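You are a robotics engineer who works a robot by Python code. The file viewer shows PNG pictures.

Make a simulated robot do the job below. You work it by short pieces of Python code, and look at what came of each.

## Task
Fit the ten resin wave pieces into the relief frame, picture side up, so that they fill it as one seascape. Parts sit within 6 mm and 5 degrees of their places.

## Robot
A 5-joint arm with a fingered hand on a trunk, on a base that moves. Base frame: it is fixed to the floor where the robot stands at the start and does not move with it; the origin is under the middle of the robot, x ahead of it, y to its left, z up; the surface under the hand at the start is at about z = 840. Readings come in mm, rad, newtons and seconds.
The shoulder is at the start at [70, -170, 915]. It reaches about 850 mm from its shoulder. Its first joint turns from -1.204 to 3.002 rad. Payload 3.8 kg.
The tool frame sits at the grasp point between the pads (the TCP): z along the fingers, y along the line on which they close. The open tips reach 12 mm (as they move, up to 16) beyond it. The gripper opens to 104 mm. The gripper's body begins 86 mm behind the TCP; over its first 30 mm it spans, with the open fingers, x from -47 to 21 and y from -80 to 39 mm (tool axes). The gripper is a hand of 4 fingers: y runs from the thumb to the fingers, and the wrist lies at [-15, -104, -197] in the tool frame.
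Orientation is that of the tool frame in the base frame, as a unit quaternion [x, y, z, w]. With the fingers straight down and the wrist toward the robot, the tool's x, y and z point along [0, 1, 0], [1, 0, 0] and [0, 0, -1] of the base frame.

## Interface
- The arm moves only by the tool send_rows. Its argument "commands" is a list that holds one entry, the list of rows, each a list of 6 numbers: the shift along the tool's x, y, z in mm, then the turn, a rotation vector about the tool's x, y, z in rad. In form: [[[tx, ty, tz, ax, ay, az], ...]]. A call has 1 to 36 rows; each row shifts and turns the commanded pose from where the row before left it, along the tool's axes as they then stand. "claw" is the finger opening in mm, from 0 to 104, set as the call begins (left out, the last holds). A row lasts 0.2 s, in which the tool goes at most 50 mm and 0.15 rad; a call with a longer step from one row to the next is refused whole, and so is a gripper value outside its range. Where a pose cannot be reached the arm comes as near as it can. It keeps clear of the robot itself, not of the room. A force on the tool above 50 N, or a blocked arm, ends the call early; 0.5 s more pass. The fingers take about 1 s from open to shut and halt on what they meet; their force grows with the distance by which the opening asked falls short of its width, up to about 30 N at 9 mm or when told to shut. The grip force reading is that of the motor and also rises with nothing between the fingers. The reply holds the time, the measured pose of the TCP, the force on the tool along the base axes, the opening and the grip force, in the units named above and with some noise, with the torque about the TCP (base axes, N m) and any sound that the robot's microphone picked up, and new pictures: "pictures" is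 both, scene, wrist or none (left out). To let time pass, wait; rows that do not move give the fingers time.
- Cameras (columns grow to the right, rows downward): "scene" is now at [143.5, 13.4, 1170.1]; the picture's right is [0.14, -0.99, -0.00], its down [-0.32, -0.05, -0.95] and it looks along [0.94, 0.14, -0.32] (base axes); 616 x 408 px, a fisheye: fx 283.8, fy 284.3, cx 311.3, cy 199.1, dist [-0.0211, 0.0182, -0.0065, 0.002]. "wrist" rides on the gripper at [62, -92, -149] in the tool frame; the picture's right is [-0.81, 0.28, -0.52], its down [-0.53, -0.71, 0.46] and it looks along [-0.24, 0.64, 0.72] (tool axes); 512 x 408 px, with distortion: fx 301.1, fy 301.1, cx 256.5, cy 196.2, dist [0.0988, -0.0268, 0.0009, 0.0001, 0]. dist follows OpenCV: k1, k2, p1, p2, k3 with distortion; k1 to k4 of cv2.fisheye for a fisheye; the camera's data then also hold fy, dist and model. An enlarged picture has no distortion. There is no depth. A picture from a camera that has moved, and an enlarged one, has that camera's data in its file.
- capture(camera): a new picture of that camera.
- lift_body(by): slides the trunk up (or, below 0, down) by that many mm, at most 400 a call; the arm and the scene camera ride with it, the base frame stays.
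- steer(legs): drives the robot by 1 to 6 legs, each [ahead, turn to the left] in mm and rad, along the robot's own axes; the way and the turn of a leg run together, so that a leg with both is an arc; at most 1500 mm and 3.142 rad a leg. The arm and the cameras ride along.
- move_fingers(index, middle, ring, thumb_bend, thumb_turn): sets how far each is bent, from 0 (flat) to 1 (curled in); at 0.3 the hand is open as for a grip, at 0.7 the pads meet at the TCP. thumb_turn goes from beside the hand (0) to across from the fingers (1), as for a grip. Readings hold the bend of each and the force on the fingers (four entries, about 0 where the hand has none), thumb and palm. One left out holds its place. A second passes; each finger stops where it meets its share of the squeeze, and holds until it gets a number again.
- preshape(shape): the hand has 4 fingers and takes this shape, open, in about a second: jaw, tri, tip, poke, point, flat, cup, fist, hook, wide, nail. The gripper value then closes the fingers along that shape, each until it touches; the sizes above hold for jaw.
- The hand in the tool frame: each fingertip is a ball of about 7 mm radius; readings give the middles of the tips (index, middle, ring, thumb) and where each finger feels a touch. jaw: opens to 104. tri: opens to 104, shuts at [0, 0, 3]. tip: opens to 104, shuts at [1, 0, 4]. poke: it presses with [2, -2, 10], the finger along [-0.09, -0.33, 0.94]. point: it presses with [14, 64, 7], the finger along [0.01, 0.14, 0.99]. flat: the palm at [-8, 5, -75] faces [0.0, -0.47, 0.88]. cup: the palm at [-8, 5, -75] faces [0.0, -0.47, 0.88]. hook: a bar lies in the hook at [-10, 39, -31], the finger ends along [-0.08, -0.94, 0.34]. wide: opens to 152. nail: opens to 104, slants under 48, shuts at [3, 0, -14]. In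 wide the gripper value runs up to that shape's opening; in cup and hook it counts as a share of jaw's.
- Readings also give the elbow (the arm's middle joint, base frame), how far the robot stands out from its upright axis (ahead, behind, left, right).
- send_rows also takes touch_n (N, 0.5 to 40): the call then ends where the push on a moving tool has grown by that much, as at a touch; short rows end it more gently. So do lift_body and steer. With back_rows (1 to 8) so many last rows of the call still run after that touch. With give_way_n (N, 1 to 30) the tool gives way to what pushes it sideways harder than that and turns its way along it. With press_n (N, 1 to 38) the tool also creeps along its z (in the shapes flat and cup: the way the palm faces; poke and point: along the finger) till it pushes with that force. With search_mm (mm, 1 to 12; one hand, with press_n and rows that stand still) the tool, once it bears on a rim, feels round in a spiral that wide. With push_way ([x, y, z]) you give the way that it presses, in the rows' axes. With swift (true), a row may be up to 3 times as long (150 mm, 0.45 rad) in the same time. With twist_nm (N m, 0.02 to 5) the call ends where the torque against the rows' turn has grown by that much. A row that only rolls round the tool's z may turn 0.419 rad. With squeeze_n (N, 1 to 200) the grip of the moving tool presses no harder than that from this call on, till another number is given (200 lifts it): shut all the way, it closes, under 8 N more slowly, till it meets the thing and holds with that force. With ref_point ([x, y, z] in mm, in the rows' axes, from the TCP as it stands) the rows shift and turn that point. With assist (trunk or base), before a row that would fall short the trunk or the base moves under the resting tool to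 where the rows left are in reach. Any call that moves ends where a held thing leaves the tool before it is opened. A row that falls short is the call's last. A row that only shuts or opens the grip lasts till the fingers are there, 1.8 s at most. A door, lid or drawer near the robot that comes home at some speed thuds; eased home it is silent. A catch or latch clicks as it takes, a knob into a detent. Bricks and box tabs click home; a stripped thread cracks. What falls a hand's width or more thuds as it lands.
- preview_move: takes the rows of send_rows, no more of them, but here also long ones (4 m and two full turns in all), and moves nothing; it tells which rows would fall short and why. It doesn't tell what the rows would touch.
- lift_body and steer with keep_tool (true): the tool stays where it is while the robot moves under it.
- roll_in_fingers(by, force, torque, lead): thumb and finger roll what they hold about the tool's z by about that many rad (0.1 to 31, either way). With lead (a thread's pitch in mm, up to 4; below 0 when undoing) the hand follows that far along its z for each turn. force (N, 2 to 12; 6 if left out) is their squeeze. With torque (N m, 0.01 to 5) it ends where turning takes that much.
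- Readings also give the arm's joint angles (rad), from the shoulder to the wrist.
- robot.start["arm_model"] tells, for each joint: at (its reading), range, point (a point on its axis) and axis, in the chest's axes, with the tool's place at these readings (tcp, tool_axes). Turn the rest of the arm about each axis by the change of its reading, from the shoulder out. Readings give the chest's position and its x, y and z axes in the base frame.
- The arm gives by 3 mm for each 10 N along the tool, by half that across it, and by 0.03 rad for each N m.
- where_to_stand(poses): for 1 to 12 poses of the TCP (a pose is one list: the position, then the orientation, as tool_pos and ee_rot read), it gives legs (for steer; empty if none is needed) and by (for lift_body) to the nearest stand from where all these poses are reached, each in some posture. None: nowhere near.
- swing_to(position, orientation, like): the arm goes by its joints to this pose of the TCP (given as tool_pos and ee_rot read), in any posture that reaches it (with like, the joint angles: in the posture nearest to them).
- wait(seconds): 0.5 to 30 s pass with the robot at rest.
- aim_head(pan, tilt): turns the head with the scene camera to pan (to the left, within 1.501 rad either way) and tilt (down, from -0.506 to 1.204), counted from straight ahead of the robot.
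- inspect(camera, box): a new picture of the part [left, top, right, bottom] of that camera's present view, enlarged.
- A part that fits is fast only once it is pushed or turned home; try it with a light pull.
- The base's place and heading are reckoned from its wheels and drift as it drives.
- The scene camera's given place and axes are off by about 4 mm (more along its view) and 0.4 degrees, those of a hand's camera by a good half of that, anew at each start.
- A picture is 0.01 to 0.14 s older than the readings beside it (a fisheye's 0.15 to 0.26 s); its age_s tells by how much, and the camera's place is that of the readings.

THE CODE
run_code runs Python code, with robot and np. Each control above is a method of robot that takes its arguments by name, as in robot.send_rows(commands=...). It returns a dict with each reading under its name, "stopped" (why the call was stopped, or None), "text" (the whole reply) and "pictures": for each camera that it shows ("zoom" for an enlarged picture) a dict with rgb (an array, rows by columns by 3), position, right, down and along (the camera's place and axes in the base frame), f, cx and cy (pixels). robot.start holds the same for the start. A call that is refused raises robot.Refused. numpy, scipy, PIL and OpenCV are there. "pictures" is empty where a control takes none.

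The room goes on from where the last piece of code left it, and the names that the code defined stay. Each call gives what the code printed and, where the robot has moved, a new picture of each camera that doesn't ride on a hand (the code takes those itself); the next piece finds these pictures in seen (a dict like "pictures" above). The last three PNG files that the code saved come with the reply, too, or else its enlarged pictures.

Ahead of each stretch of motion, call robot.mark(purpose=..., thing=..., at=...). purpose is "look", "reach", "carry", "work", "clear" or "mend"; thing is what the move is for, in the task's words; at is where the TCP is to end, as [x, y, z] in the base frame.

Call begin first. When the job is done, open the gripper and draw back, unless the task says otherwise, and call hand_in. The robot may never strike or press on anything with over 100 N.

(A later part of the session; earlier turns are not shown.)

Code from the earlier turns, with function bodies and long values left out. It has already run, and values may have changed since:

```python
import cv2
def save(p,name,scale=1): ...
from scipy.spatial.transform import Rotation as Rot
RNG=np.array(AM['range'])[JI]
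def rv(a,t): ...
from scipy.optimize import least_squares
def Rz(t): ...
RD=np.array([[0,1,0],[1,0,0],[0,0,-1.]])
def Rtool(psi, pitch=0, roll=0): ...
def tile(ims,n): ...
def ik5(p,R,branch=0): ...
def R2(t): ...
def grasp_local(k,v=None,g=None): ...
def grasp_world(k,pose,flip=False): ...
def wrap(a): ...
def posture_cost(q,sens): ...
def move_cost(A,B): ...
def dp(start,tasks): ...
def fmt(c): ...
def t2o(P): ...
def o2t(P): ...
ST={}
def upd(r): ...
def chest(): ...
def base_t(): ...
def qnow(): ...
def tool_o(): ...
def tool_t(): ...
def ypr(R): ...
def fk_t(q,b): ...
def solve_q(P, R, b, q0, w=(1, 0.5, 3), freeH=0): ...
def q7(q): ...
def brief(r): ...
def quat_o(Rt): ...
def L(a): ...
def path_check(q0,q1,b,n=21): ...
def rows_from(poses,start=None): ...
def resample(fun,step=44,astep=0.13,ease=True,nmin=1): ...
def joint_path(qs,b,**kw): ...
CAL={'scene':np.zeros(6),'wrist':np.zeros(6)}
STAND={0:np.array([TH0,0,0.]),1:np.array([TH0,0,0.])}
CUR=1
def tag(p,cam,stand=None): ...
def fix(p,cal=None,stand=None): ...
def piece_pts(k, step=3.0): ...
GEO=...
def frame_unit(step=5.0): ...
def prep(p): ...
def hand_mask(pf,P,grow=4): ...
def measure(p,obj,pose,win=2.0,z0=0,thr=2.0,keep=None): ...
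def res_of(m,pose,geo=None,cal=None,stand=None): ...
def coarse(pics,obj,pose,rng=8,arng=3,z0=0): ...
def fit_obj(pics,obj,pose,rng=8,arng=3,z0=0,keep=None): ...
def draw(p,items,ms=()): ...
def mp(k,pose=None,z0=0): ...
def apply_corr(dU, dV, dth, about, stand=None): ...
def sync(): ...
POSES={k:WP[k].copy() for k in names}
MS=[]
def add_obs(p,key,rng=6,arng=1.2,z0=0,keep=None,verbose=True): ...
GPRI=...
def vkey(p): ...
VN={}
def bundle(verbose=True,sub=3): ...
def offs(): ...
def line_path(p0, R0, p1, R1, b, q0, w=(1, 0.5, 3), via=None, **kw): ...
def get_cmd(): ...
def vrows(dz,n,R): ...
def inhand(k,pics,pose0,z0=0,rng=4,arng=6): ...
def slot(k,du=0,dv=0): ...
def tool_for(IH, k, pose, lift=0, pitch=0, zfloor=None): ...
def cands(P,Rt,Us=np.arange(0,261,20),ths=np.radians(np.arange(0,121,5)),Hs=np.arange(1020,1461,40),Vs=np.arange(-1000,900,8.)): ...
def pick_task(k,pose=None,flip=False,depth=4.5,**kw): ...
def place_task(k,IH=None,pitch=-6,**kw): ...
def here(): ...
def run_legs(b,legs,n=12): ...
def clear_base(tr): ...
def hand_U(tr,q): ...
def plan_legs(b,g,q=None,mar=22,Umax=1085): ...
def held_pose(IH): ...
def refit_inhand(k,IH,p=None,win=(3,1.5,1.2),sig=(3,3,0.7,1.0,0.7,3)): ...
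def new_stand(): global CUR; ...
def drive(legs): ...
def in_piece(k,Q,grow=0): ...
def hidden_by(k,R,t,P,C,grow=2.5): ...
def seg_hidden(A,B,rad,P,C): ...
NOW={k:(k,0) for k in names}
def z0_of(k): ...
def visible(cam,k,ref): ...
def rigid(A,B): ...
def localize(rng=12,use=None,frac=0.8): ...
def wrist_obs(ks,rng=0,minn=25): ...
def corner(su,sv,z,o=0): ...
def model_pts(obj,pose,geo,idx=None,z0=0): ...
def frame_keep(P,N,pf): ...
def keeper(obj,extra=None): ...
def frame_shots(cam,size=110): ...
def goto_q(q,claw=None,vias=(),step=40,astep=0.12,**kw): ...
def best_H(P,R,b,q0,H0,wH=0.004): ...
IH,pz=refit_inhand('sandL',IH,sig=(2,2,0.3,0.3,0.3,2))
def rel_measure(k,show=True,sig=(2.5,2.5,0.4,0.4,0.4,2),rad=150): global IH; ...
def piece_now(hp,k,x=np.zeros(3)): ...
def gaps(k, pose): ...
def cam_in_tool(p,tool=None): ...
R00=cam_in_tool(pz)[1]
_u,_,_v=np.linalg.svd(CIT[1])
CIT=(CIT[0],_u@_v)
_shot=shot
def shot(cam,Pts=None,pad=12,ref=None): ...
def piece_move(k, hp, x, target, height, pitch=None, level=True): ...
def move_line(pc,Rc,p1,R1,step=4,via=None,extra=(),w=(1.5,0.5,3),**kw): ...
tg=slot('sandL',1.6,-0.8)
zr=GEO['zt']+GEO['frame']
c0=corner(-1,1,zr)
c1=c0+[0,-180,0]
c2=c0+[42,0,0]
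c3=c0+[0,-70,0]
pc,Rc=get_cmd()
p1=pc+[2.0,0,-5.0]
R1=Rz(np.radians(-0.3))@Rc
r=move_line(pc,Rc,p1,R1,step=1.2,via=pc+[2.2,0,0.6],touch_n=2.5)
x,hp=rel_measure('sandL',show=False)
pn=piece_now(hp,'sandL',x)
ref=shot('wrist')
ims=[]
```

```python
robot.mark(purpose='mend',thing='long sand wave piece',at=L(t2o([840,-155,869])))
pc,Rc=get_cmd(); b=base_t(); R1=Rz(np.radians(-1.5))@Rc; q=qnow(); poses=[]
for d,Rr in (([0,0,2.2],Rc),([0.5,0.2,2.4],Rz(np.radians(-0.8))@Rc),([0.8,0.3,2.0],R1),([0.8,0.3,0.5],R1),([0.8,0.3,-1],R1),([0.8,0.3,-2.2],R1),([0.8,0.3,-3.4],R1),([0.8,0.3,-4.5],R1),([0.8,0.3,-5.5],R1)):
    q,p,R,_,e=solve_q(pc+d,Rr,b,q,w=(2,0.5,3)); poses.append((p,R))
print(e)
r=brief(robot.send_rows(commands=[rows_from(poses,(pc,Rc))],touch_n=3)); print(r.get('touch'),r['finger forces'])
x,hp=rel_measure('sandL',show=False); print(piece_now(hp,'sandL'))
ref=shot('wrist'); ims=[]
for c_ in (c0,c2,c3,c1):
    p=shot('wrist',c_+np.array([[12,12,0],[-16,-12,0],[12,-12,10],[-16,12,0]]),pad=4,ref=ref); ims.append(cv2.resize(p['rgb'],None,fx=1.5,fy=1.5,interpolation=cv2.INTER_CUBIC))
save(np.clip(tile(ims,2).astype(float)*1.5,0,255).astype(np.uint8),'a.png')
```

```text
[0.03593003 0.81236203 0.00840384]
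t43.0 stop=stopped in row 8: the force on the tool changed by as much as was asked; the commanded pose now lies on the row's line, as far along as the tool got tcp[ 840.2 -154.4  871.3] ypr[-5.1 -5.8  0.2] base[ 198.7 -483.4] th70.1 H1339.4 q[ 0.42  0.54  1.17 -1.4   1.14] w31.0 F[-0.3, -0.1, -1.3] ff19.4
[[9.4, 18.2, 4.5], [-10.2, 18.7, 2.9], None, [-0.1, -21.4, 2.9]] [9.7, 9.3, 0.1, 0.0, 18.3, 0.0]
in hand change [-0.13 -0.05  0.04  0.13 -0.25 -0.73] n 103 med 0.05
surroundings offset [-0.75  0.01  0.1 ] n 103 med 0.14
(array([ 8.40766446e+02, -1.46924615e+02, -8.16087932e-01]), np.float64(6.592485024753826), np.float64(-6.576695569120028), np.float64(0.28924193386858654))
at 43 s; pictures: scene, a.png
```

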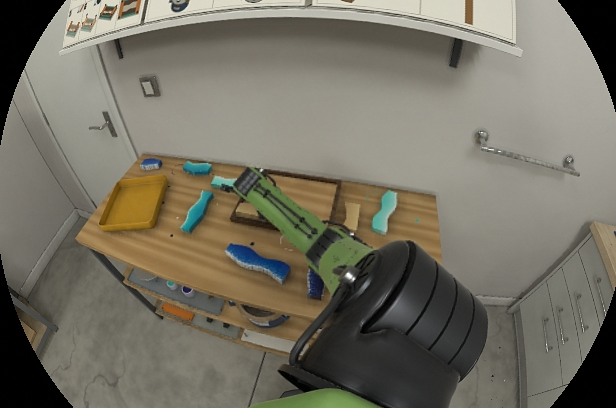

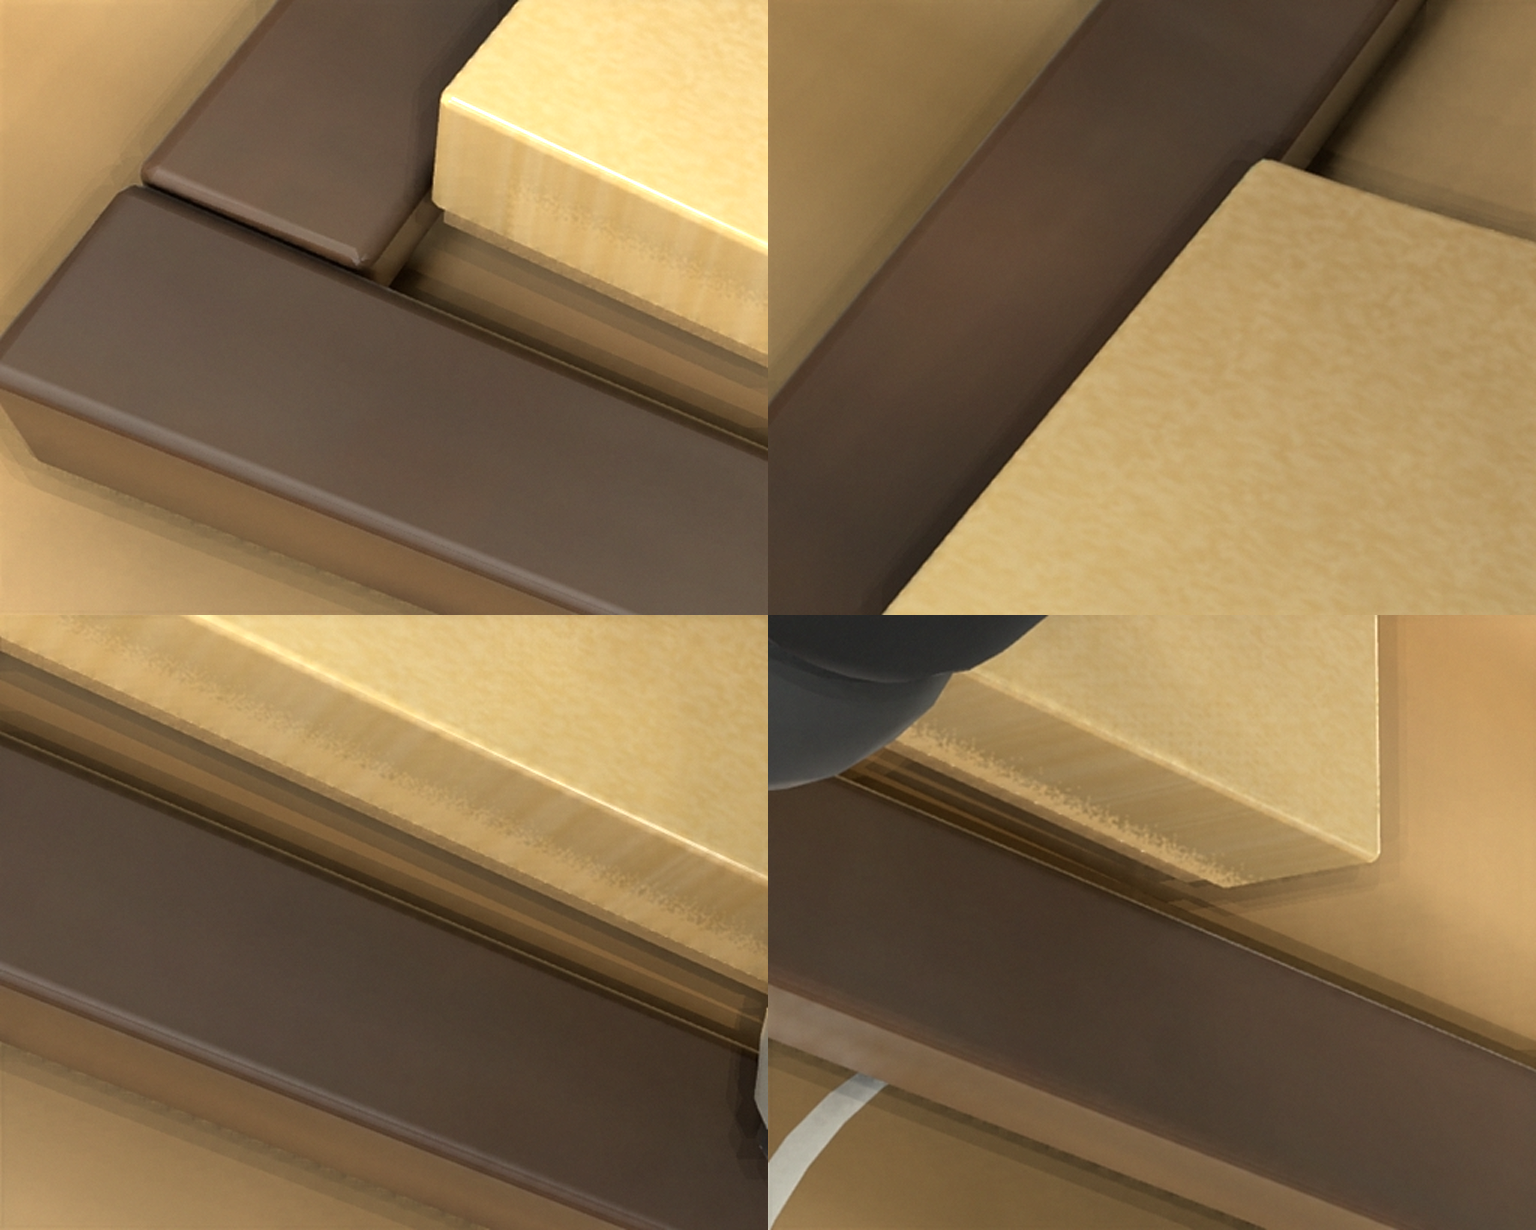

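```python
robot.mark(purpose='carry',thing='long sand wave piece',at=L(t2o([832,-155,872])))
pn=piece_now(hp,'sandL')[0]
pc,Rc=get_cmd(); print(pc)
r=brief(robot.send_rows(commands=[vrows(0.6,1,Rc)+[[0]*6]*2],claw=44)); print(r.get('touch'),r['finger forces'],r['fingertips'])
HELD=None; HOLD=False; POSES['sandL@1']=np.r_[pn[:2],np.radians(pn[2])]; NOW['sandL']=('sandL@1',1)
def look_placed(k,rng=4,arng=2.4,show=True):
    ref=shot('wrist'); key=NOW[k][0]; P,ok=visible('wrist',k,ref); p=shot('wrist',P[ok],pad=25,ref=ref)
    ps,ms,inf=fit_obj([p],k,POSES[key],rng,arng,GEO['floor'],keep=keeper(k)); POSES[key]=ps
    print(k,ps[:2].round(1),np.degrees(ps[2]).round(2),inf,gaps(k,ps))
    if show: save(cv2.resize(draw(p,[('frame',POSES['frame'])]+[(j,POSES[NOW[j][0]],GEO['floor']) for j in NOW if NOW[j][1]]),None,fx=2,fy=2,interpolation=cv2.INTER_CUBIC),'a.png')
    return p
p=look_placed('sandL')
```

```text
[ 840.10701157 -154.43607829  872.07232695]
t44.4 stop=None tcp[ 838.4 -154.9  872.5] ypr[-5.1 -5.8  0.2] base[ 198.5 -483.6] th70.1 H1339.5 q[ 0.42  0.54  1.17 -1.4   1.14] w43.7 F[0.2, 0.0, 0.6] ff0.0
None [0.1, 0.0, 0.0, 0.1, 0.0, 0.0] [[9.6, 29.2, 3.7], [-9.8, 28.4, 4.5], [-24.7, -7.2, -56.5], [-0.1, -30.2, 3.2]]
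sandL [ 840.6 -146. ] -1.57 (87, 0.12) {'near': 0.7, 'left': -0.1}
at 44 s; pictures: scene, a.png
```

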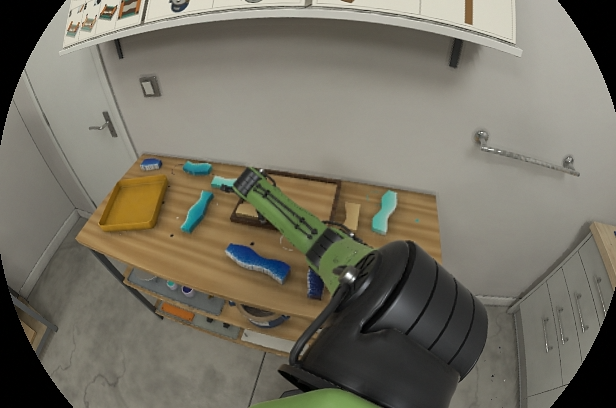

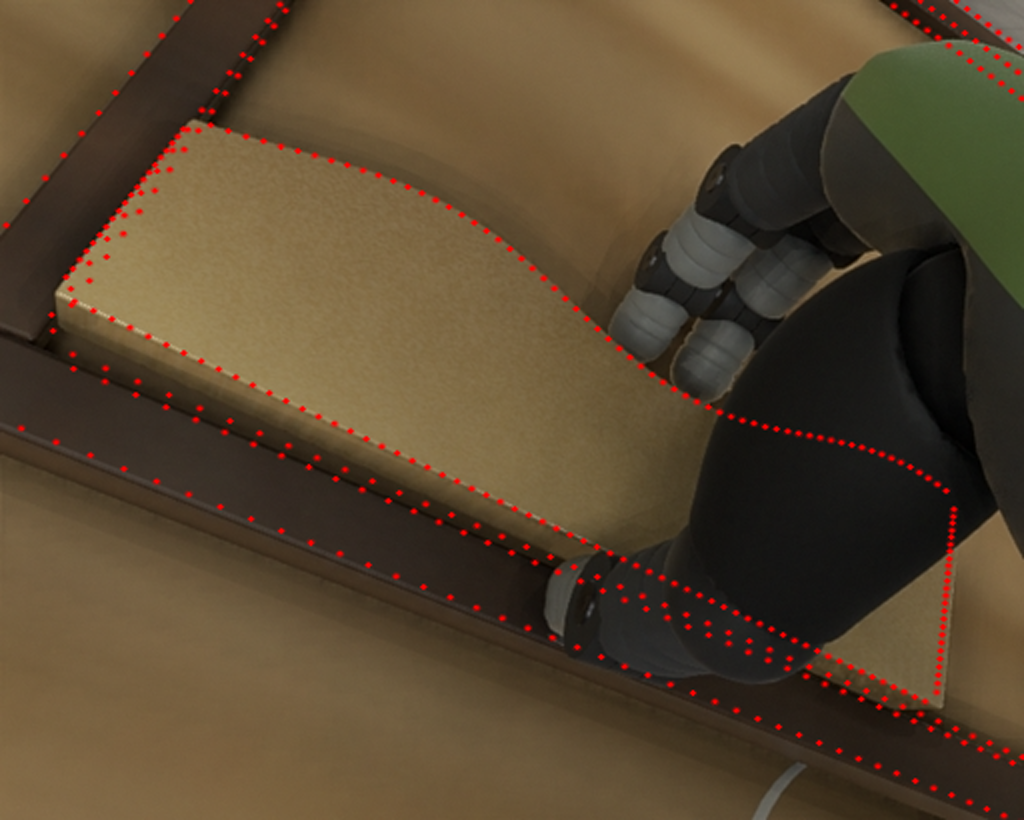

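```python
def fit6(k,pics,pose,z0,sig=(5,5,5,3,3,3)):
    R0=Rz(pose[2]); t0=np.r_[pose[:2],GEO['zt']+GEO[k[:4]]+z0]; x=np.zeros(6); kf=keeper(k)
    P_=lambda x:(R0@Rot.from_rotvec(np.radians(x[3:])).as_matrix(),t0+x[:3])
    for w_ in (2.5,1.5,1.0):
        ms=[m for m in (measure(p,k,P_(x),w_,keep=kf) for p in pics) if m]
        s_=least_squares(lambda x: np.r_[np.concatenate([np.tanh(res_of(m,P_(x))/0.5)*0.5/0.3 for m in ms]),x/sig],x); x=s_.x
    sd=np.sqrt(np.diag(np.linalg.inv(s_.jac.T@s_.jac)))
    return x,sd,np.median(np.abs(np.concatenate([res_of(m,P_(x)) for m in ms])))
x6,sd,md=fit6('sandL',[p],POSES['sandL@1'],GEO['floor']); print(x6.round(2),sd.round(2),md)
print(IH[1],Rot.from_matrix(IH[0]@RD).as_euler('xyz',degrees=True))
print(ST['chest axes'],fk_t(qnow(),base_t())[0],tool_t()[0])
```

```text
[-0.61 -0.24  1.57 -0.26 -0.27 -0.  ] [0.15 0.18 0.26 0.3  0.38 0.11] 0.04276916089255553
[ 7.70196579  1.33105511 -1.36586353] [ 0.88475926 -0.31190556 -4.27917607]
[[0.2499, 0.9683, 0.0], [-0.9683, 0.2499, 0.0002], [0.0002, 0.0, 1.0]] [ 839.42077448 -154.22506171  871.0927114 ] [ 838.46031081 -154.41968038  871.20583108]
at 44 s; pictures: none, as the robot has not moved
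```

```python
def wrows(ds,R): return [L(R.T@np.array(d,float))+[0,0,0] for d in ds]
def path_rows(pc,Rc,pts,w=(1.5,0.5,3),Rs=None):
    b=base_t(); q=qnow(); poses=[]
    for i,d in enumerate(pts):
        q,p,R,_,e=solve_q(pc+np.array(d,float),Rc if Rs is None else Rs[i],b,q,w=w); poses.append((p,R))
    return rows_from(poses,(pc,Rc))
robot.mark(purpose='work',thing='long sand wave piece',at=L(t2o([831,-155,872])))
pc,Rc=get_cmd()
r=brief(robot.send_rows(commands=[path_rows(pc,Rc,[(-d,0,0) for d in (2.5,4.5,6,7.5,8.7,9.7,10.7)])],touch_n=4)); print(r.get('touch'),r['finger forces'])
p=look_placed('sandL'); x6,sd,md=fit6('sandL',[p],POSES['sandL@1'],GEO['floor']); print(x6.round(2),sd.round(2),md)
```

```text
t46.3 stop=None tcp[ 829.7 -154.7  872.7] ypr[-4.9 -6.   0.4] base[ 198.9 -483.7] th70.1 H1339.5 q[ 0.39  0.53  1.22 -1.42  1.15] w44.9 F[2.5, 0.0, 0.8] ff0.0
[[10.3, 23.8, 5.1], [-9.8, 24.4, 4.9], None, None] [1.1, 1.4, 0.1, 0.0, 0.0, 0.0]
sandL [ 837.8 -146.4] -0.22 (88, 0.3) {'near': 0.1, 'left': 0.7}
[-1.16 -0.56  2.86 -0.21 -0.43  0.09] [0.2  0.25 0.35 0.44 0.54 0.16] 0.02560095844404122
at 46 s; pictures: scene, a.png
```

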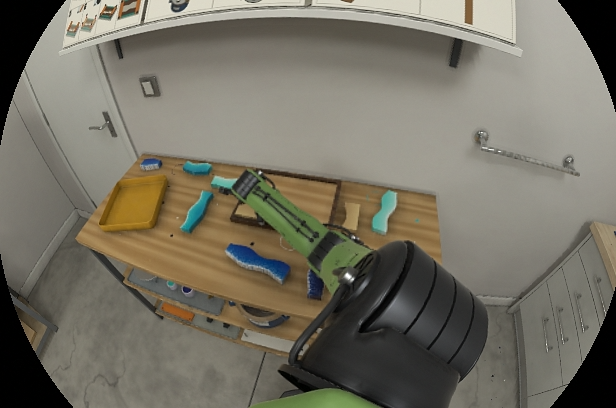

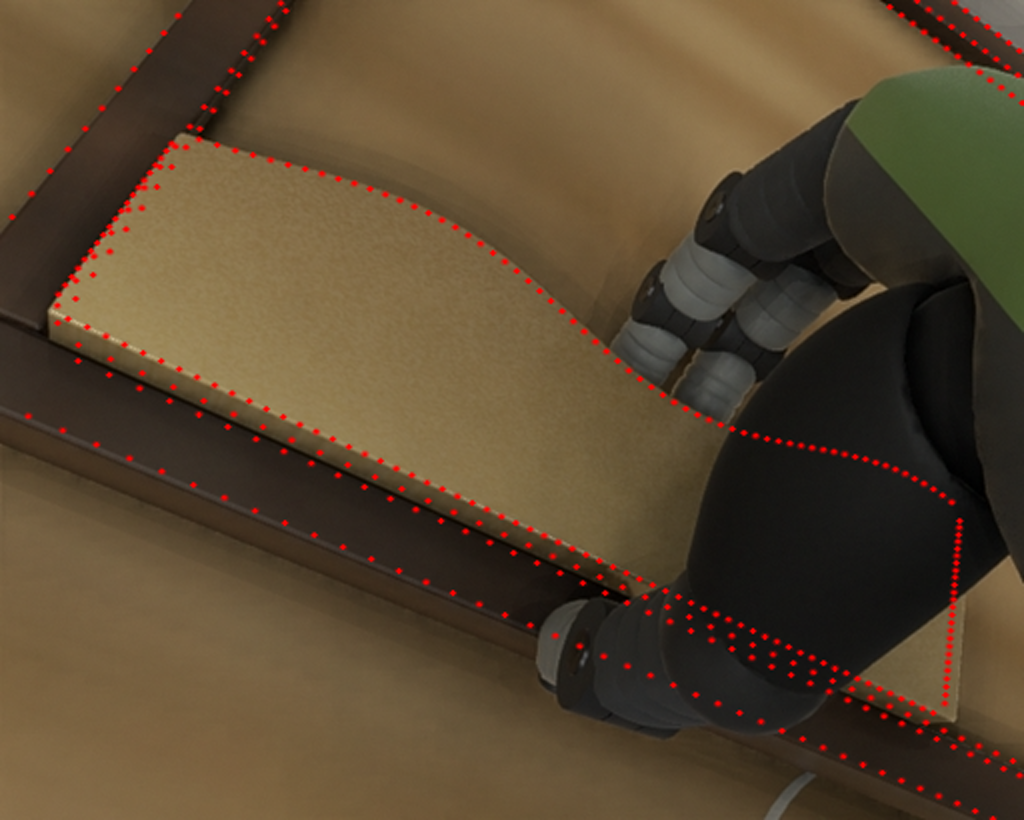

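```python
robot.mark(purpose='clear',thing='long sand wave piece',at=L(t2o([834,-155,935])))
pc,Rc=get_cmd()
r=brief(robot.send_rows(commands=[path_rows(pc,Rc,[(3.5,0,1),(4.5,0,8)])]))
r=brief(robot.lift_body(by=55))
import inspect as _i
# larger per-view noise for the wrist camera's pose
_src=None
p=look_placed('sandL'); add_obs(p,'sandL@1',rng=0,z0=GEO['floor'],keep=keeper('sandL')); fs=frame_shots('wrist',90)
HP=[(0,0,12),(0,40,0),(0,-42,5),(-47,55,-40),(24,55,-40),(-47,-75,-100),(24,-75,-100),(62,-92,-149),(90,-100,-160)]
def sweep(qs,b,n=25):
    qs=np.array(qs); zmin=1e9; Umax=-1e9; zshelf=0
    from scipy.interpolate import PchipInterpolator
    d=np.r_[0,np.cumsum(np.linalg.norm(np.diff(qs,axis=0),axis=1)**0.7)]; f=PchipInterpolator(d/d[-1],qs); tr=[]
    for s_ in np.linspace(0,1,n):
        p,R,J=fk_t(f(s_),b); pts=p+np.array(HP+([(105,30,28),(-105,30,28),(105,-30,28),(-105,-30,28)] if HOLD else []),float)@R.T
        tr.append(np.r_[p,pts[:,2].min(),max(pts[:,0].max(),J[3,0]+55,J[2,0]+70),J[3,2],J[2,2],ypr(R)])
    return np.array(tr)
T=[pick_task('sandS',Us=np.arange(100,231,10),Hs=np.arange(1200,1421,20)),place_task('sandS',pitch=-6),pick_task('mintS',flip=True)]
path,c_=dp(np.r_[base_t()[:3],1340,qnow(),0,0],T)
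for (nm,_),c in zip(T,path): print(nm,fmt(c))
g=path[0]; print(plan_legs(base_t(),g,qnow()))
np.set_printoptions(suppress=True,linewidth=160)
print(sweep([qnow(),g[4:9]],np.r_[g[:3],base_t()[3]],11).round())
```

```text
t47.2 stop=None tcp[ 833.4 -153.5  882. ] ypr[-4.9 -5.5  0.7] base[ 198.4 -483.7] th70.1 H1339.5 q[ 0.4   0.54  1.23 -1.44  1.15] w43.4 F[0.0, 0.1, 1.0] ff0.0
t48.4 stop=None tcp[ 833.5 -153.2  934.2] ypr[-4.9 -5.5  0.5] base[ 198.6 -483.9] th70.1 H1395.2 q[ 0.4   0.54  1.23 -1.44  1.15] w43.8 F[0.8, 0.3, -1.2] ff0.1
sandL [ 838.1 -146.2] -0.05 (103, 0.29) {'near': 0.6, 'left': 0.6}
wrist 2 sandL@1 [0. 0.] 0.01 (103, 0.29)
pick sandS U220 V-608 th95 H1340 q[-0.9   1.18  0.73  0.79  1.25] cost1.3 sens0.50
place sandS U200 V-724 th80 H1340 q[ 0.57  0.58  0.87 -1.27  1.12] cost0.0 sens-0.06
pick mintS U220 V-243 th65 H1340 q[ 0.57  0.56  0.8  -0.97  0.83] cost0.0 sens-0.07
[[15.3, 0.5498], [-140.8, -0.1157]]
[[ 657.  -42.  935.  923.  728. 1142. 1139.   20.   -6.    0.]
 [ 707.  -73.  895.  883.  777. 1093. 1134.   23.   -0.   -0.]
 [ 754. -109.  865.  853.  822. 1054. 1135.   28.    4.   -1.]
 [ 796. -148.  844.  833.  862. 1026. 1143.   34.    8.   -2.]
 [ 832. -189.  833.  821.  896. 1009. 1156.   40.   11.   -4.]
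 [ 861. -231.  831.  817.  923. 1003. 1173.   48.   12.   -5.]
 [ 882. -272.  835.  822.  942. 1007. 1194.   56.   12.   -7.]
 [ 896. -311.  846.  833.  954. 1022. 1217.   65.   10.   -7.]
 [ 903. -350.  862.  850.  957. 1044. 1242.   74.    8.   -6.]
 [ 903. -388.  883.  871.  954. 1073. 1267.   82.    4.   -4.]
 [ 897. -424.  909.  897.  967. 1106. 1292.   90.    0.   -0.]]
at 48 s; pictures: scene, a.png
```

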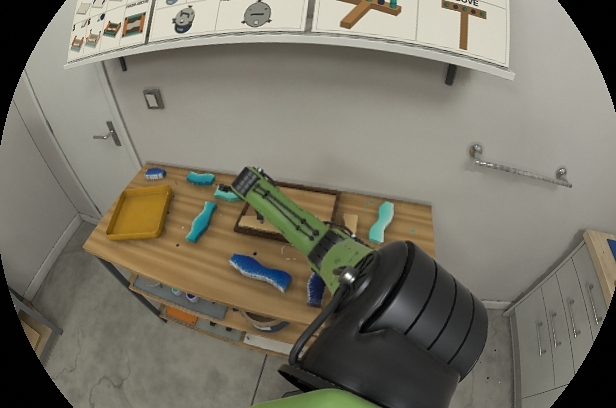

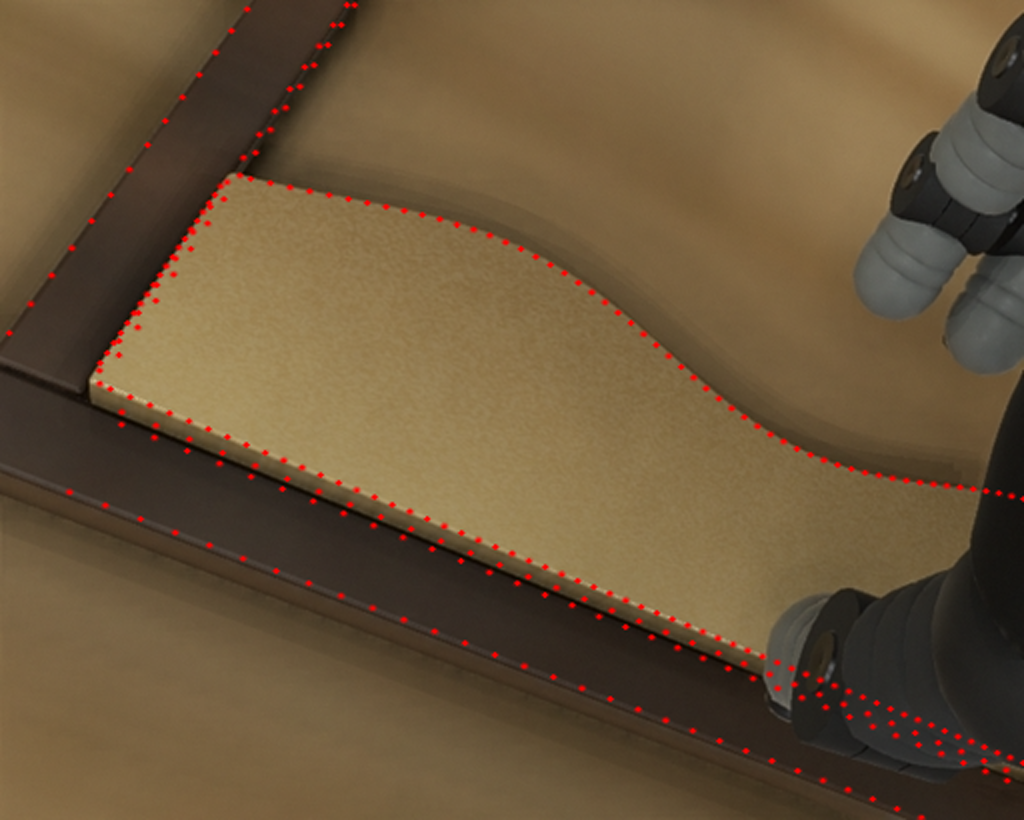

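```python
def solve_qH(P,R,b,seeds=None,Hlim=(1000,1440)):
    out=[]; Hs=np.arange(Hlim[0],Hlim[1]+1,10.); p=np.c_[np.tile(R2(-b[2])@(P[:2]-b[:2]),(len(Hs),1)),P[2]-Hs]; Rr=Rz(-b[2])@R
    for br in (0,1):
        q,e,ok=ik5(p,Rr,br); ea=np.where(ok,np.abs(e),9)
        for i in range(len(Hs)):
            if ea[i]<0.35 and ea[i]<=ea[max(i-1,0)] and ea[i]<=ea[min(i+1,len(Hs)-1)]:
                qq,_,_,H,err=solve_q(P,R,np.r_[b[:3],Hs[i]],np.clip(q[i],RNG[:,0]+1e-3,RNG[:,1]-1e-3),freeH=0.002)
                if np.linalg.norm(fk_t(qq,np.r_[b[:3],H])[0]-P)<0.5 and not any(np.abs(qq-o[0]).max()<0.02 for o in out): out.append((qq,H,err))
    return out
def grasp_pose(k,pose=None,flip=False,depth=4.5,ztop=None,pitch=0):
    c,psi,w=grasp_world(k,POSES[NOW[k][0]] if pose is None else pose,flip); zt=GEO['zt']+GEO[k[:4]] if ztop is None else ztop
    return np.r_[c,zt-depth+3.2],Rtool(psi,np.radians(pitch)),w
def opt_path(q0,q1,b,zsafe=885,N=10,Umax=1080,tiltw=1.0,init=None):
    hp=np.array(HP+([(105,30,28),(-105,30,28),(105,-30,28),(-105,-30,28)] if HOLD else []),float)
    def f(x):
        qs=np.r_[[q0],x.reshape(-1,5),[q1]]; ps=[];o=[]
        for q in qs:
            p,R,J=fk_t(q,b); ps.append(p); pts=p+hp@R.T
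            o+= [max(0,zsafe-pts[:,2].min())*2,max(0,pts[:,0].max()-Umax),max(0,J[3,2]-1330)*(J[3,0]>780),tiltw*25*np.arccos(np.clip(-R[2,2],-1,1))**2,max(0,960-J[2,2])]
        ps=np.array(ps); m=np.minimum(qs-RNG[:,0],RNG[:,1]-qs)[1:-1]
        return np.r_[o,(np.diff(qs,2,axis=0)*250).ravel(),(np.diff(qs,axis=0)*60).ravel(),(np.diff(ps,axis=0)*0.25).ravel(),(np.diff(ps,2,axis=0)*0.6).ravel(),(np.clip(0.1-m,0,None)*500).ravel()]
    x0=np.linspace(q0,q1,N+2)[1:-1] if init is None else init
    return np.r_[[q0],least_squares(f,x0.ravel(),max_nfev=40).x.reshape(-1,5),[q1]]
P,R,w=grasp_pose('sandS'); b=base_t()
for o in solve_qH(P,R,b): print(o[0].round(2),round(o[1]),o[2].round(2),fk_t(o[0],np.r_[b[:3],o[1]])[2][2:4].round())
for th in (75,80,85,90):
    for o in solve_qH(P,R,np.r_[b[:2],np.radians(th)]): print(th,o[0].round(2),round(o[1]),o[2].round(2))
```

```text
[-0.96  1.54  1.    0.78  1.26] 1267 [-0.  0. -0.] [[ 704. -584. 1237.]
 [ 912. -529. 1051.]]
75 [-0.96  1.43  0.91  0.82  1.22] 1287 [-0.  0. -0.]
80 [-0.96  1.32  0.8   0.88  1.18] 1303 [ 0. -0.  0.]
85 [-0.95  1.23  0.67  0.96  1.16] 1314 [ 0. -0.  0.]
90 [-0.93  1.14  0.52  1.05  1.14] 1318 [-0.  0. -0.]
at 48 s; pictures: none, as the robot has not moved
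```

```python
def run_path(qs,claw=None,step=40,astep=0.12,dry=False,**kw):
    pc,Rc=get_cmd(); b=base_t(); q0=solve_q(pc,Rc,b,qs[0],w=(1,1,1))[0]; qs=np.array(qs); qs[0]=q0
    rows=rows_from(joint_path(qs,b,step=step,astep=astep),(pc,Rc)); assert len(rows)<=36,len(rows)
    pv=robot.preview_move(commands=[rows])
    if 'would fall short' in pv or dry: print(len(rows),pv['text']); return None
    if claw is not None: kw['claw']=claw
    return brief(robot.send_rows(commands=[rows],**kw))
qg,Hg,e=solve_qH(P,R,b)[0]
qs=opt_path(qnow(),qg,b,zsafe=905); print(qs.round(2)); print(sweep(qs,b,11).round())
robot.mark(purpose='reach',thing='short sand wave piece',at=L(t2o(P)))
r=run_path(qs,claw=54); print(qg.round(2))
```

```text
[[ 0.4   0.54  1.23 -1.44  1.15]
 [ 0.28  0.6   1.27 -1.24  1.16]
 [ 0.16  0.67  1.3  -1.03  1.17]
 [ 0.04  0.75  1.31 -0.83  1.18]
 [-0.08  0.83  1.32 -0.63  1.19]
 [-0.21  0.92  1.31 -0.42  1.2 ]
 [-0.33  1.02  1.28 -0.22  1.22]
 [-0.46  1.12  1.25 -0.01  1.23]
 [-0.58  1.22  1.2   0.19  1.23]
 [-0.7   1.33  1.14  0.39  1.24]
 [-0.83  1.43  1.07  0.58  1.25]
 [-0.96  1.54  1.    0.78  1.26]]
[[ 833. -154.  935.  923.  894. 1142. 1139.   -5.   -6.    0.]
 [ 866. -177.  925.  913.  921. 1116. 1135.    1.    2.    4.]
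 [ 892. -202.  921.  909.  947. 1096. 1140.    8.   10.    5.]
 [ 910. -229.  921.  905.  966. 1081. 1154.   17.   16.    5.]
 [ 921. -256.  924.  905.  978. 1074. 1176.   27.   20.    3.]
 [ 926. -285.  929.  909.  984. 1075. 1205.   38.   21.   -0.]
 [ 927. -313.  936.  916.  984. 1084. 1239.   50.   21.   -3.]
 [ 923. -342.  944.  927.  980. 1102. 1275.   61.   17.   -5.]
 [ 917. -370.  955.  941.  972. 1125. 1309.   71.   13.   -6.]
 [ 908. -398.  967.  956.  960. 1152. 1340.   81.    7.   -4.]
 [ 897. -424.  982.  970.  967. 1179. 1365.   90.   -0.   -0.]]
t52.5 stop=None tcp[ 896.6 -424.5  982.6] ypr[90.2 -0.  -0.1] base[ 198.7 -483.6] th70.1 H1396.9 q[-0.96  1.54  1.    0.78  1.25] w52.5 F[0.0, -0.3, -0.3] ff0.1
[-0.96  1.54  1.    0.78  1.26]
at 52 s; pictures: scene
```

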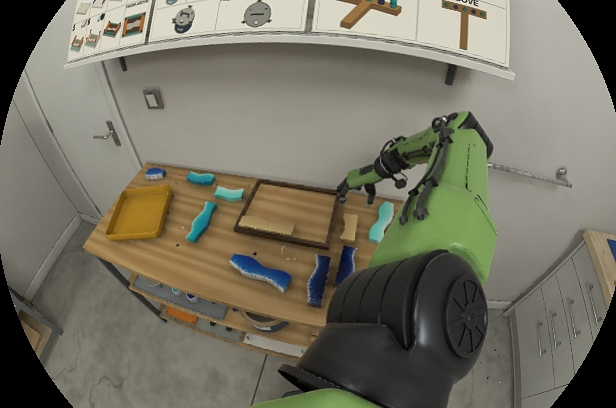

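```python
VSIG={'scene':np.array([.4,.4,.4,.03,.03,.03]),'wrist':np.array([.7,.7,.7,.08,.08,.08])}
def vkey(p): return (p['cam'],p['stand'],tuple(np.round(p['position'],1)))
def bundle(verbose=True,sub=3):
    keys=sorted({m['key'] for m in MS}); sts=sorted({m['p']['stand'] for m in MS}); gk=list(GPRI); vs=sorted({vkey(m['p']) for m in MS})
    x0=[];sl={}
    def put(n,v): v=np.atleast_1d(v); sl[n]=np.arange(len(x0),len(x0)+len(v)); x0.extend(v)
    for c_ in CAL: put(('c',c_),CAL[c_])
    put('g',[GEO[g] for g in gk])
    for s_ in sts: put(('s',s_),STAND[s_]*[500,1,1])
    for k in keys: put(('k',k),POSES[k]*[1,1,100])
    for v in vs: put(('v',v),VN.get(v,np.zeros(6)))
    x=np.array(x0,float); ms=[]; n=len(x); mu=np.zeros(n); isg=np.zeros(n)
    isg[sl['c','scene']]=1/np.array([3,3,5,.3,.3,.3]); isg[sl['c','wrist']]=1/np.array([2,2,3,.2,.2,.2])
    mu[sl['g']]=[GPRI[g][0] for g in gk]; isg[sl['g']]=[1/GPRI[g][1] for g in gk]; isg[sl['s',0][1:]]=10; isg[sl['k','frame'][2]]=50
    for v in vs: isg[sl['v',v]]=1/VSIG[v[0]]
    for m in MS:
        m2=dict(m)
        for f in ('idx','uv','n','sc'): m2[f]=m[f][::sub]
        m2['sig']=np.hypot(0.25 if m['obj']!='frame' else 0.5,0.6/m2['sc']); ms.append(m2)
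    def one(m,x):
        geo=dict(zip(gk,x[sl['g']])); m=dict(m)
        if m['z0']: m['z0']=geo['floor']
        return res_of(m,x[sl['k',m['key']]]/[1,1,100],geo,x[sl['c',m['p']['cam']]]+x[sl['v',vkey(m['p'])]],x[sl['s',m['p']['stand']]]/[500,1,1])/m['sig']
    for it in range(8):
        A=np.diag(isg**2+1e-6); g=isg**2*(x-mu); tot=0
        for m in ms:
            cols=np.concatenate([sl[n_] for n_ in (('c',m['p']['cam']),'g',('s',m['p']['stand']),('k',m['key']))]); r0=one(m,x); J=[]
            for c_ in cols:
                xx=x.copy(); xx[c_]+=1e-4; J.append((one(m,xx)-r0)/1e-4)
            J=np.array(J).T; J=np.c_[J,J[:,:6]]; cols=np.r_[cols,sl['v',vkey(m['p'])]]; wgt=1/(1+r0**2/2)
            A[np.ix_(cols,cols)]+=J.T@(J*wgt[:,None]); g[cols]+=J.T@(wgt*r0); tot+=(wgt*r0)@r0
        dx=-np.linalg.solve(A,g); x+=dx
        if np.abs(dx).max()<0.02: break
    sd=np.sqrt(np.diag(np.linalg.inv(A)))
    for c_ in CAL: CAL[c_]=x[sl['c',c_]].copy()
    GEO.update(dict(zip(gk,x[sl['g']])))
    for s_ in sts: STAND[s_]=x[sl['s',s_]]/[500,1,1]
    for k in keys: POSES[k]=x[sl['k',k]]/[1,1,100]
    for v in vs: VN[v]=x[sl['v',v]].copy()
    sync()
    if verbose:
        print('chi2',round(tot),'n',sum(len(m['idx']) for m in ms),'prior',round(((isg*(x-mu))**2).sum(),1))
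        for c_ in CAL: print(c_,CAL[c_].round(2),sd[sl['c',c_]].round(2))
        print(' '.join(f"{g}={GEO[g]:.3f}({s_:.2f})" for g,s_ in zip(gk,sd[sl['g']])))
        print('stand',np.degrees(STAND[CUR][0]).round(2),STAND[CUR][1:].round(1),'frame',POSES['frame'].round(1))
GPRI['zt']=(839.8,0.8)
refs=shot('scene')
for k in ('sandL','sandS','navyL','blueL','tealL','mintS'):
    P_,ok=visible('scene',k,refs); p=shot('scene',P_,pad=8,ref=refs); add_obs(p,NOW[k][0],rng=3,z0=z0_of(k),keep=keeper(k))
fs=frame_shots('scene',30)
ow=wrist_obs(['sandS','navyS','sandL','navyL','mintL'],rng=3); fs=frame_shots('wrist',90); bundle()
for v in VN:
    if v[0]=='wrist' and v in {vkey(m['p']) for m in MS}: print(v[1],VN[v].round(2))
print(gaps('sandL',POSES['sandL@1']),POSES['sandS'])
save(draw(shot('wrist'),[(k,POSES[NOW[k][0]],z0_of(k)) for k in NOW]+[('frame',POSES['frame'])]),'a.png',2)
```

```text
scene 2 sandL@1 [2.2 2.5] 0.11 (169, 0.12)
scene 2 sandS [0.9 1.5] 0.62 (21, 0.07)
scene 2 navyL [ 0.7 -0.8] 2.18 (9, 0.1)
scene 2 blueL [-0.2  1.3] 0.09 (173, 0.11)
scene 2 tealL [-0.3  1.9] 0.14 (159, 0.12)
scene 2 mintS [-0.2  2.1] 0.08 (117, 0.12)
wrist 2 sandS [ 0.7 -0.3] -0.12 (58, 0.04)
wrist 2 navyS [1.5 3.8] -0.06 (68, 0.06)
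wrist 2 sandL@1 [ 1.7 10.3] -0.08 (143, 0.23)
wrist 2 navyL [0.5 4.4] -0.22 (76, 0.08)
wrist 2 mintL [1.3 3.6] 0.57 (33, 0.06)
chi2 409 n 2198 prior 93.9
scene [-0.09  1.5   5.8  -0.15  0.24  0.03] [1.27 0.78 1.95 0.03 0.08 0.08]
wrist [-0.4  -0.58 -0.42 -0.15  0.09 -0.13] [0.68 0.71 0.93 0.07 0.07 0.09]
zt=839.961(0.74) sand=17.936(0.18) mint=21.408(0.22) teal=24.121(0.23) blue=26.904(0.25) navy=30.140(0.25) frame=23.042(0.24) su=0.987(0.00) sv=0.988(0.00) fu=226.020(0.48) fv=300.670(0.60) rim=13.519(0.12) floor=15.464(0.20)
stand 5.56 [ 1.4 -7.4] frame [ 928.2 -202.7   -0. ]
0 [ 0.59 -0.28 -0.07  0.05  0.03  0.01]
1 [ 0.39 -0.06 -0.4   0.02  0.03  0.03]
1 [-0.18 -0.1   0.02  0.   -0.01  0.01]
2 [-0.03  0.57  0.54  0.04 -0.06  0.06]
2 [-0.22 -0.4   0.18 -0.06 -0.01  0.06]
2 [-0.2   0.06 -0.64 -0.04 -0.02  0.09]
2 [-0.41  0.13  0.35 -0.03  0.05 -0.27]
{'near': 0.2, 'left': 0.7} [ 904.38759484 -421.34946702    1.57056235]
at 52 s; pictures: a.png
```

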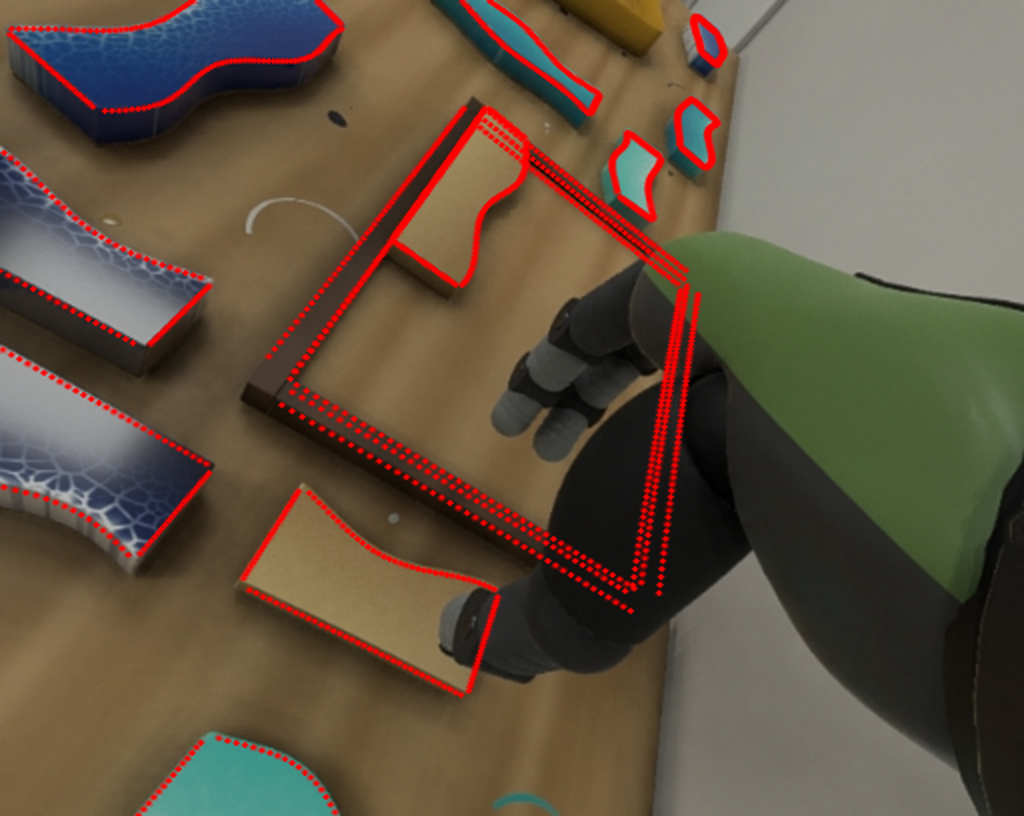

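```python
GPRI.update(sand=(18,.7),mint=(21,.7),teal=(24,.7),blue=(27,.7),navy=(30,.7),frame=(23,2),floor=(15.5,2)); bundle()
def local_fit(k,rng=4,arng=2.4,show=False,zsig=1.0):
    # the piece as the wrist camera sees it now: U,V,yaw and top height
    ref=shot('wrist'); P_,ok=visible('wrist',k,ref); p=shot('wrist',P_[ok],pad=14,ref=ref); key=NOW[k][0]
    ps,ms,inf=fit_obj([p],k,POSES[key],rng,arng,z0_of(k),keep=keeper(k))
    x,sd,md=fit6(k,[p],ps,z0_of(k),sig=(5,5,zsig,0.1,0.1,3)); ps=ps+np.r_[x[:2],np.radians(x[5])]; zt_=GEO['zt']+GEO[k[:4]]+z0_of(k)+x[2]
    print(k,'seen at',(ps-POSES[key])[:2].round(1),np.degrees(ps-POSES[key])[2].round(2),'dz',x[2].round(2),'n',inf[0],'med',md.round(2))
    if show: save(cv2.resize(draw(p,[(k,ps,z0_of(k)+x[2])]),None,fx=2,fy=2,interpolation=cv2.INTER_CUBIC),'a.png')
    return ps,zt_
ps,ztop=local_fit('sandS'); P,R,w=grasp_pose('sandS',ps,ztop=ztop,depth=5); pt,Rt=tool_t(); print((P-pt).round(1),ypr(R).round(1),ypr(Rt).round(1),w)
```

```text
chi2 337 n 2198 prior 31.4
scene [-0.41  1.76  4.11 -0.16  0.22  0.04] [1.27 0.77 1.94 0.03 0.08 0.08]
wrist [-0.77 -0.31 -1.25 -0.14  0.04 -0.08] [0.68 0.72 0.93 0.07 0.06 0.09]
zt=839.944(0.74) sand=18.105(0.17) mint=21.357(0.20) teal=24.177(0.21) blue=26.957(0.23) navy=29.841(0.22) frame=22.814(0.23) su=0.988(0.00) sv=0.989(0.00) fu=226.422(0.48) fv=301.192(0.59) rim=13.521(0.12) floor=15.169(0.19)
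stand 5.54 [ 1.1 -7.6] frame [ 928.1 -201.8   -0. ]
sandS seen at [0.5 0.4] -0.04 dz 0.01 n 83 med 0.02
[   0.     3.4 -127.2] [89.9 -0.   0. ] [90.1  0.  -0.1] 38.29999999999782
at 52 s; pictures: 247_zoom.png
```

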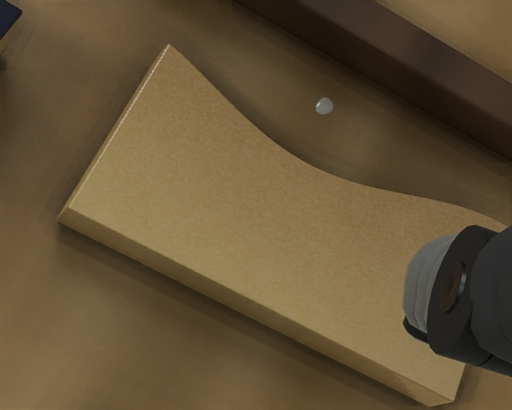

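```python
def close_on(k,w,sq=22,corr=None):
    global IH,HELD,HOLD
    rows=[[0]*6]*4 if corr is None else corr+[[0]*6]*max(0,4-len(corr))
    r=brief(robot.send_rows(commands=[rows],claw=float(max(0,round(w-20))),squeeze_n=sq)); print(r['finger forces'],r.get('touch'))
    key=NOW[k][0]; ps,zt_=local_fit(k,rng=7,arng=7.2,show=True); pt,Rt=tool_t()
    IH=(Rt.T@Rz(ps[2]),Rt.T@(np.r_[ps[:2],zt_]-pt)); HELD=k; HOLD=True; del NOW[k]; print('in hand',IH[1].round(1),np.degrees(wrap(ps[2]-np.radians(ypr(Rt)[0]))).round(1))
    return r
r=brief(robot.lift_body(by=float(round(P[2]-pt[2],1))))
ps,ztop=local_fit('sandS'); P,R,w=grasp_pose('sandS',ps,ztop=ztop,depth=5); pt,Rt=tool_t(); print((P-pt).round(1))
if abs(P[2]-pt[2])<2: r=close_on('sandS',w)
```

```text
t54.5 stop=None tcp[ 896.6 -427.4  855.7] ypr[90.  -0.  -0.1] base[ 197.5 -484.1] th70.0 H1270.1 q[-0.96  1.54  1.    0.78  1.25] w52.5 F[-0.2, -0.4, -0.2] ff0.1
sandS seen at [-1.5 -0.9] -0.19 dz 1.17 n 51 med 0.05
[-1.5  3.1  0.9]
t56.1 stop=None tcp[ 898.1 -427.   855.7] ypr[90. -0.  0.] base[ 198. -484.] th70.0 H1270.0 q[-0.96  1.54  1.    0.78  1.25] w31.6 F[0.1, 0.0, 0.4] ff21.5
[10.6, 10.0, 0.0, 0.0, 20.6, 0.1] [[9.3, 19.8, 3.9], [-10.2, 19.4, 3.7], None, [0.6, -19.0, 2.4]]
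sandS seen at [-0.5 -4.7] -0.15 dz 0.36 n 48 med 0.04
in hand [-5.7  2.5 -3.4] -0.1
at 56 s; pictures: scene, a.png
```

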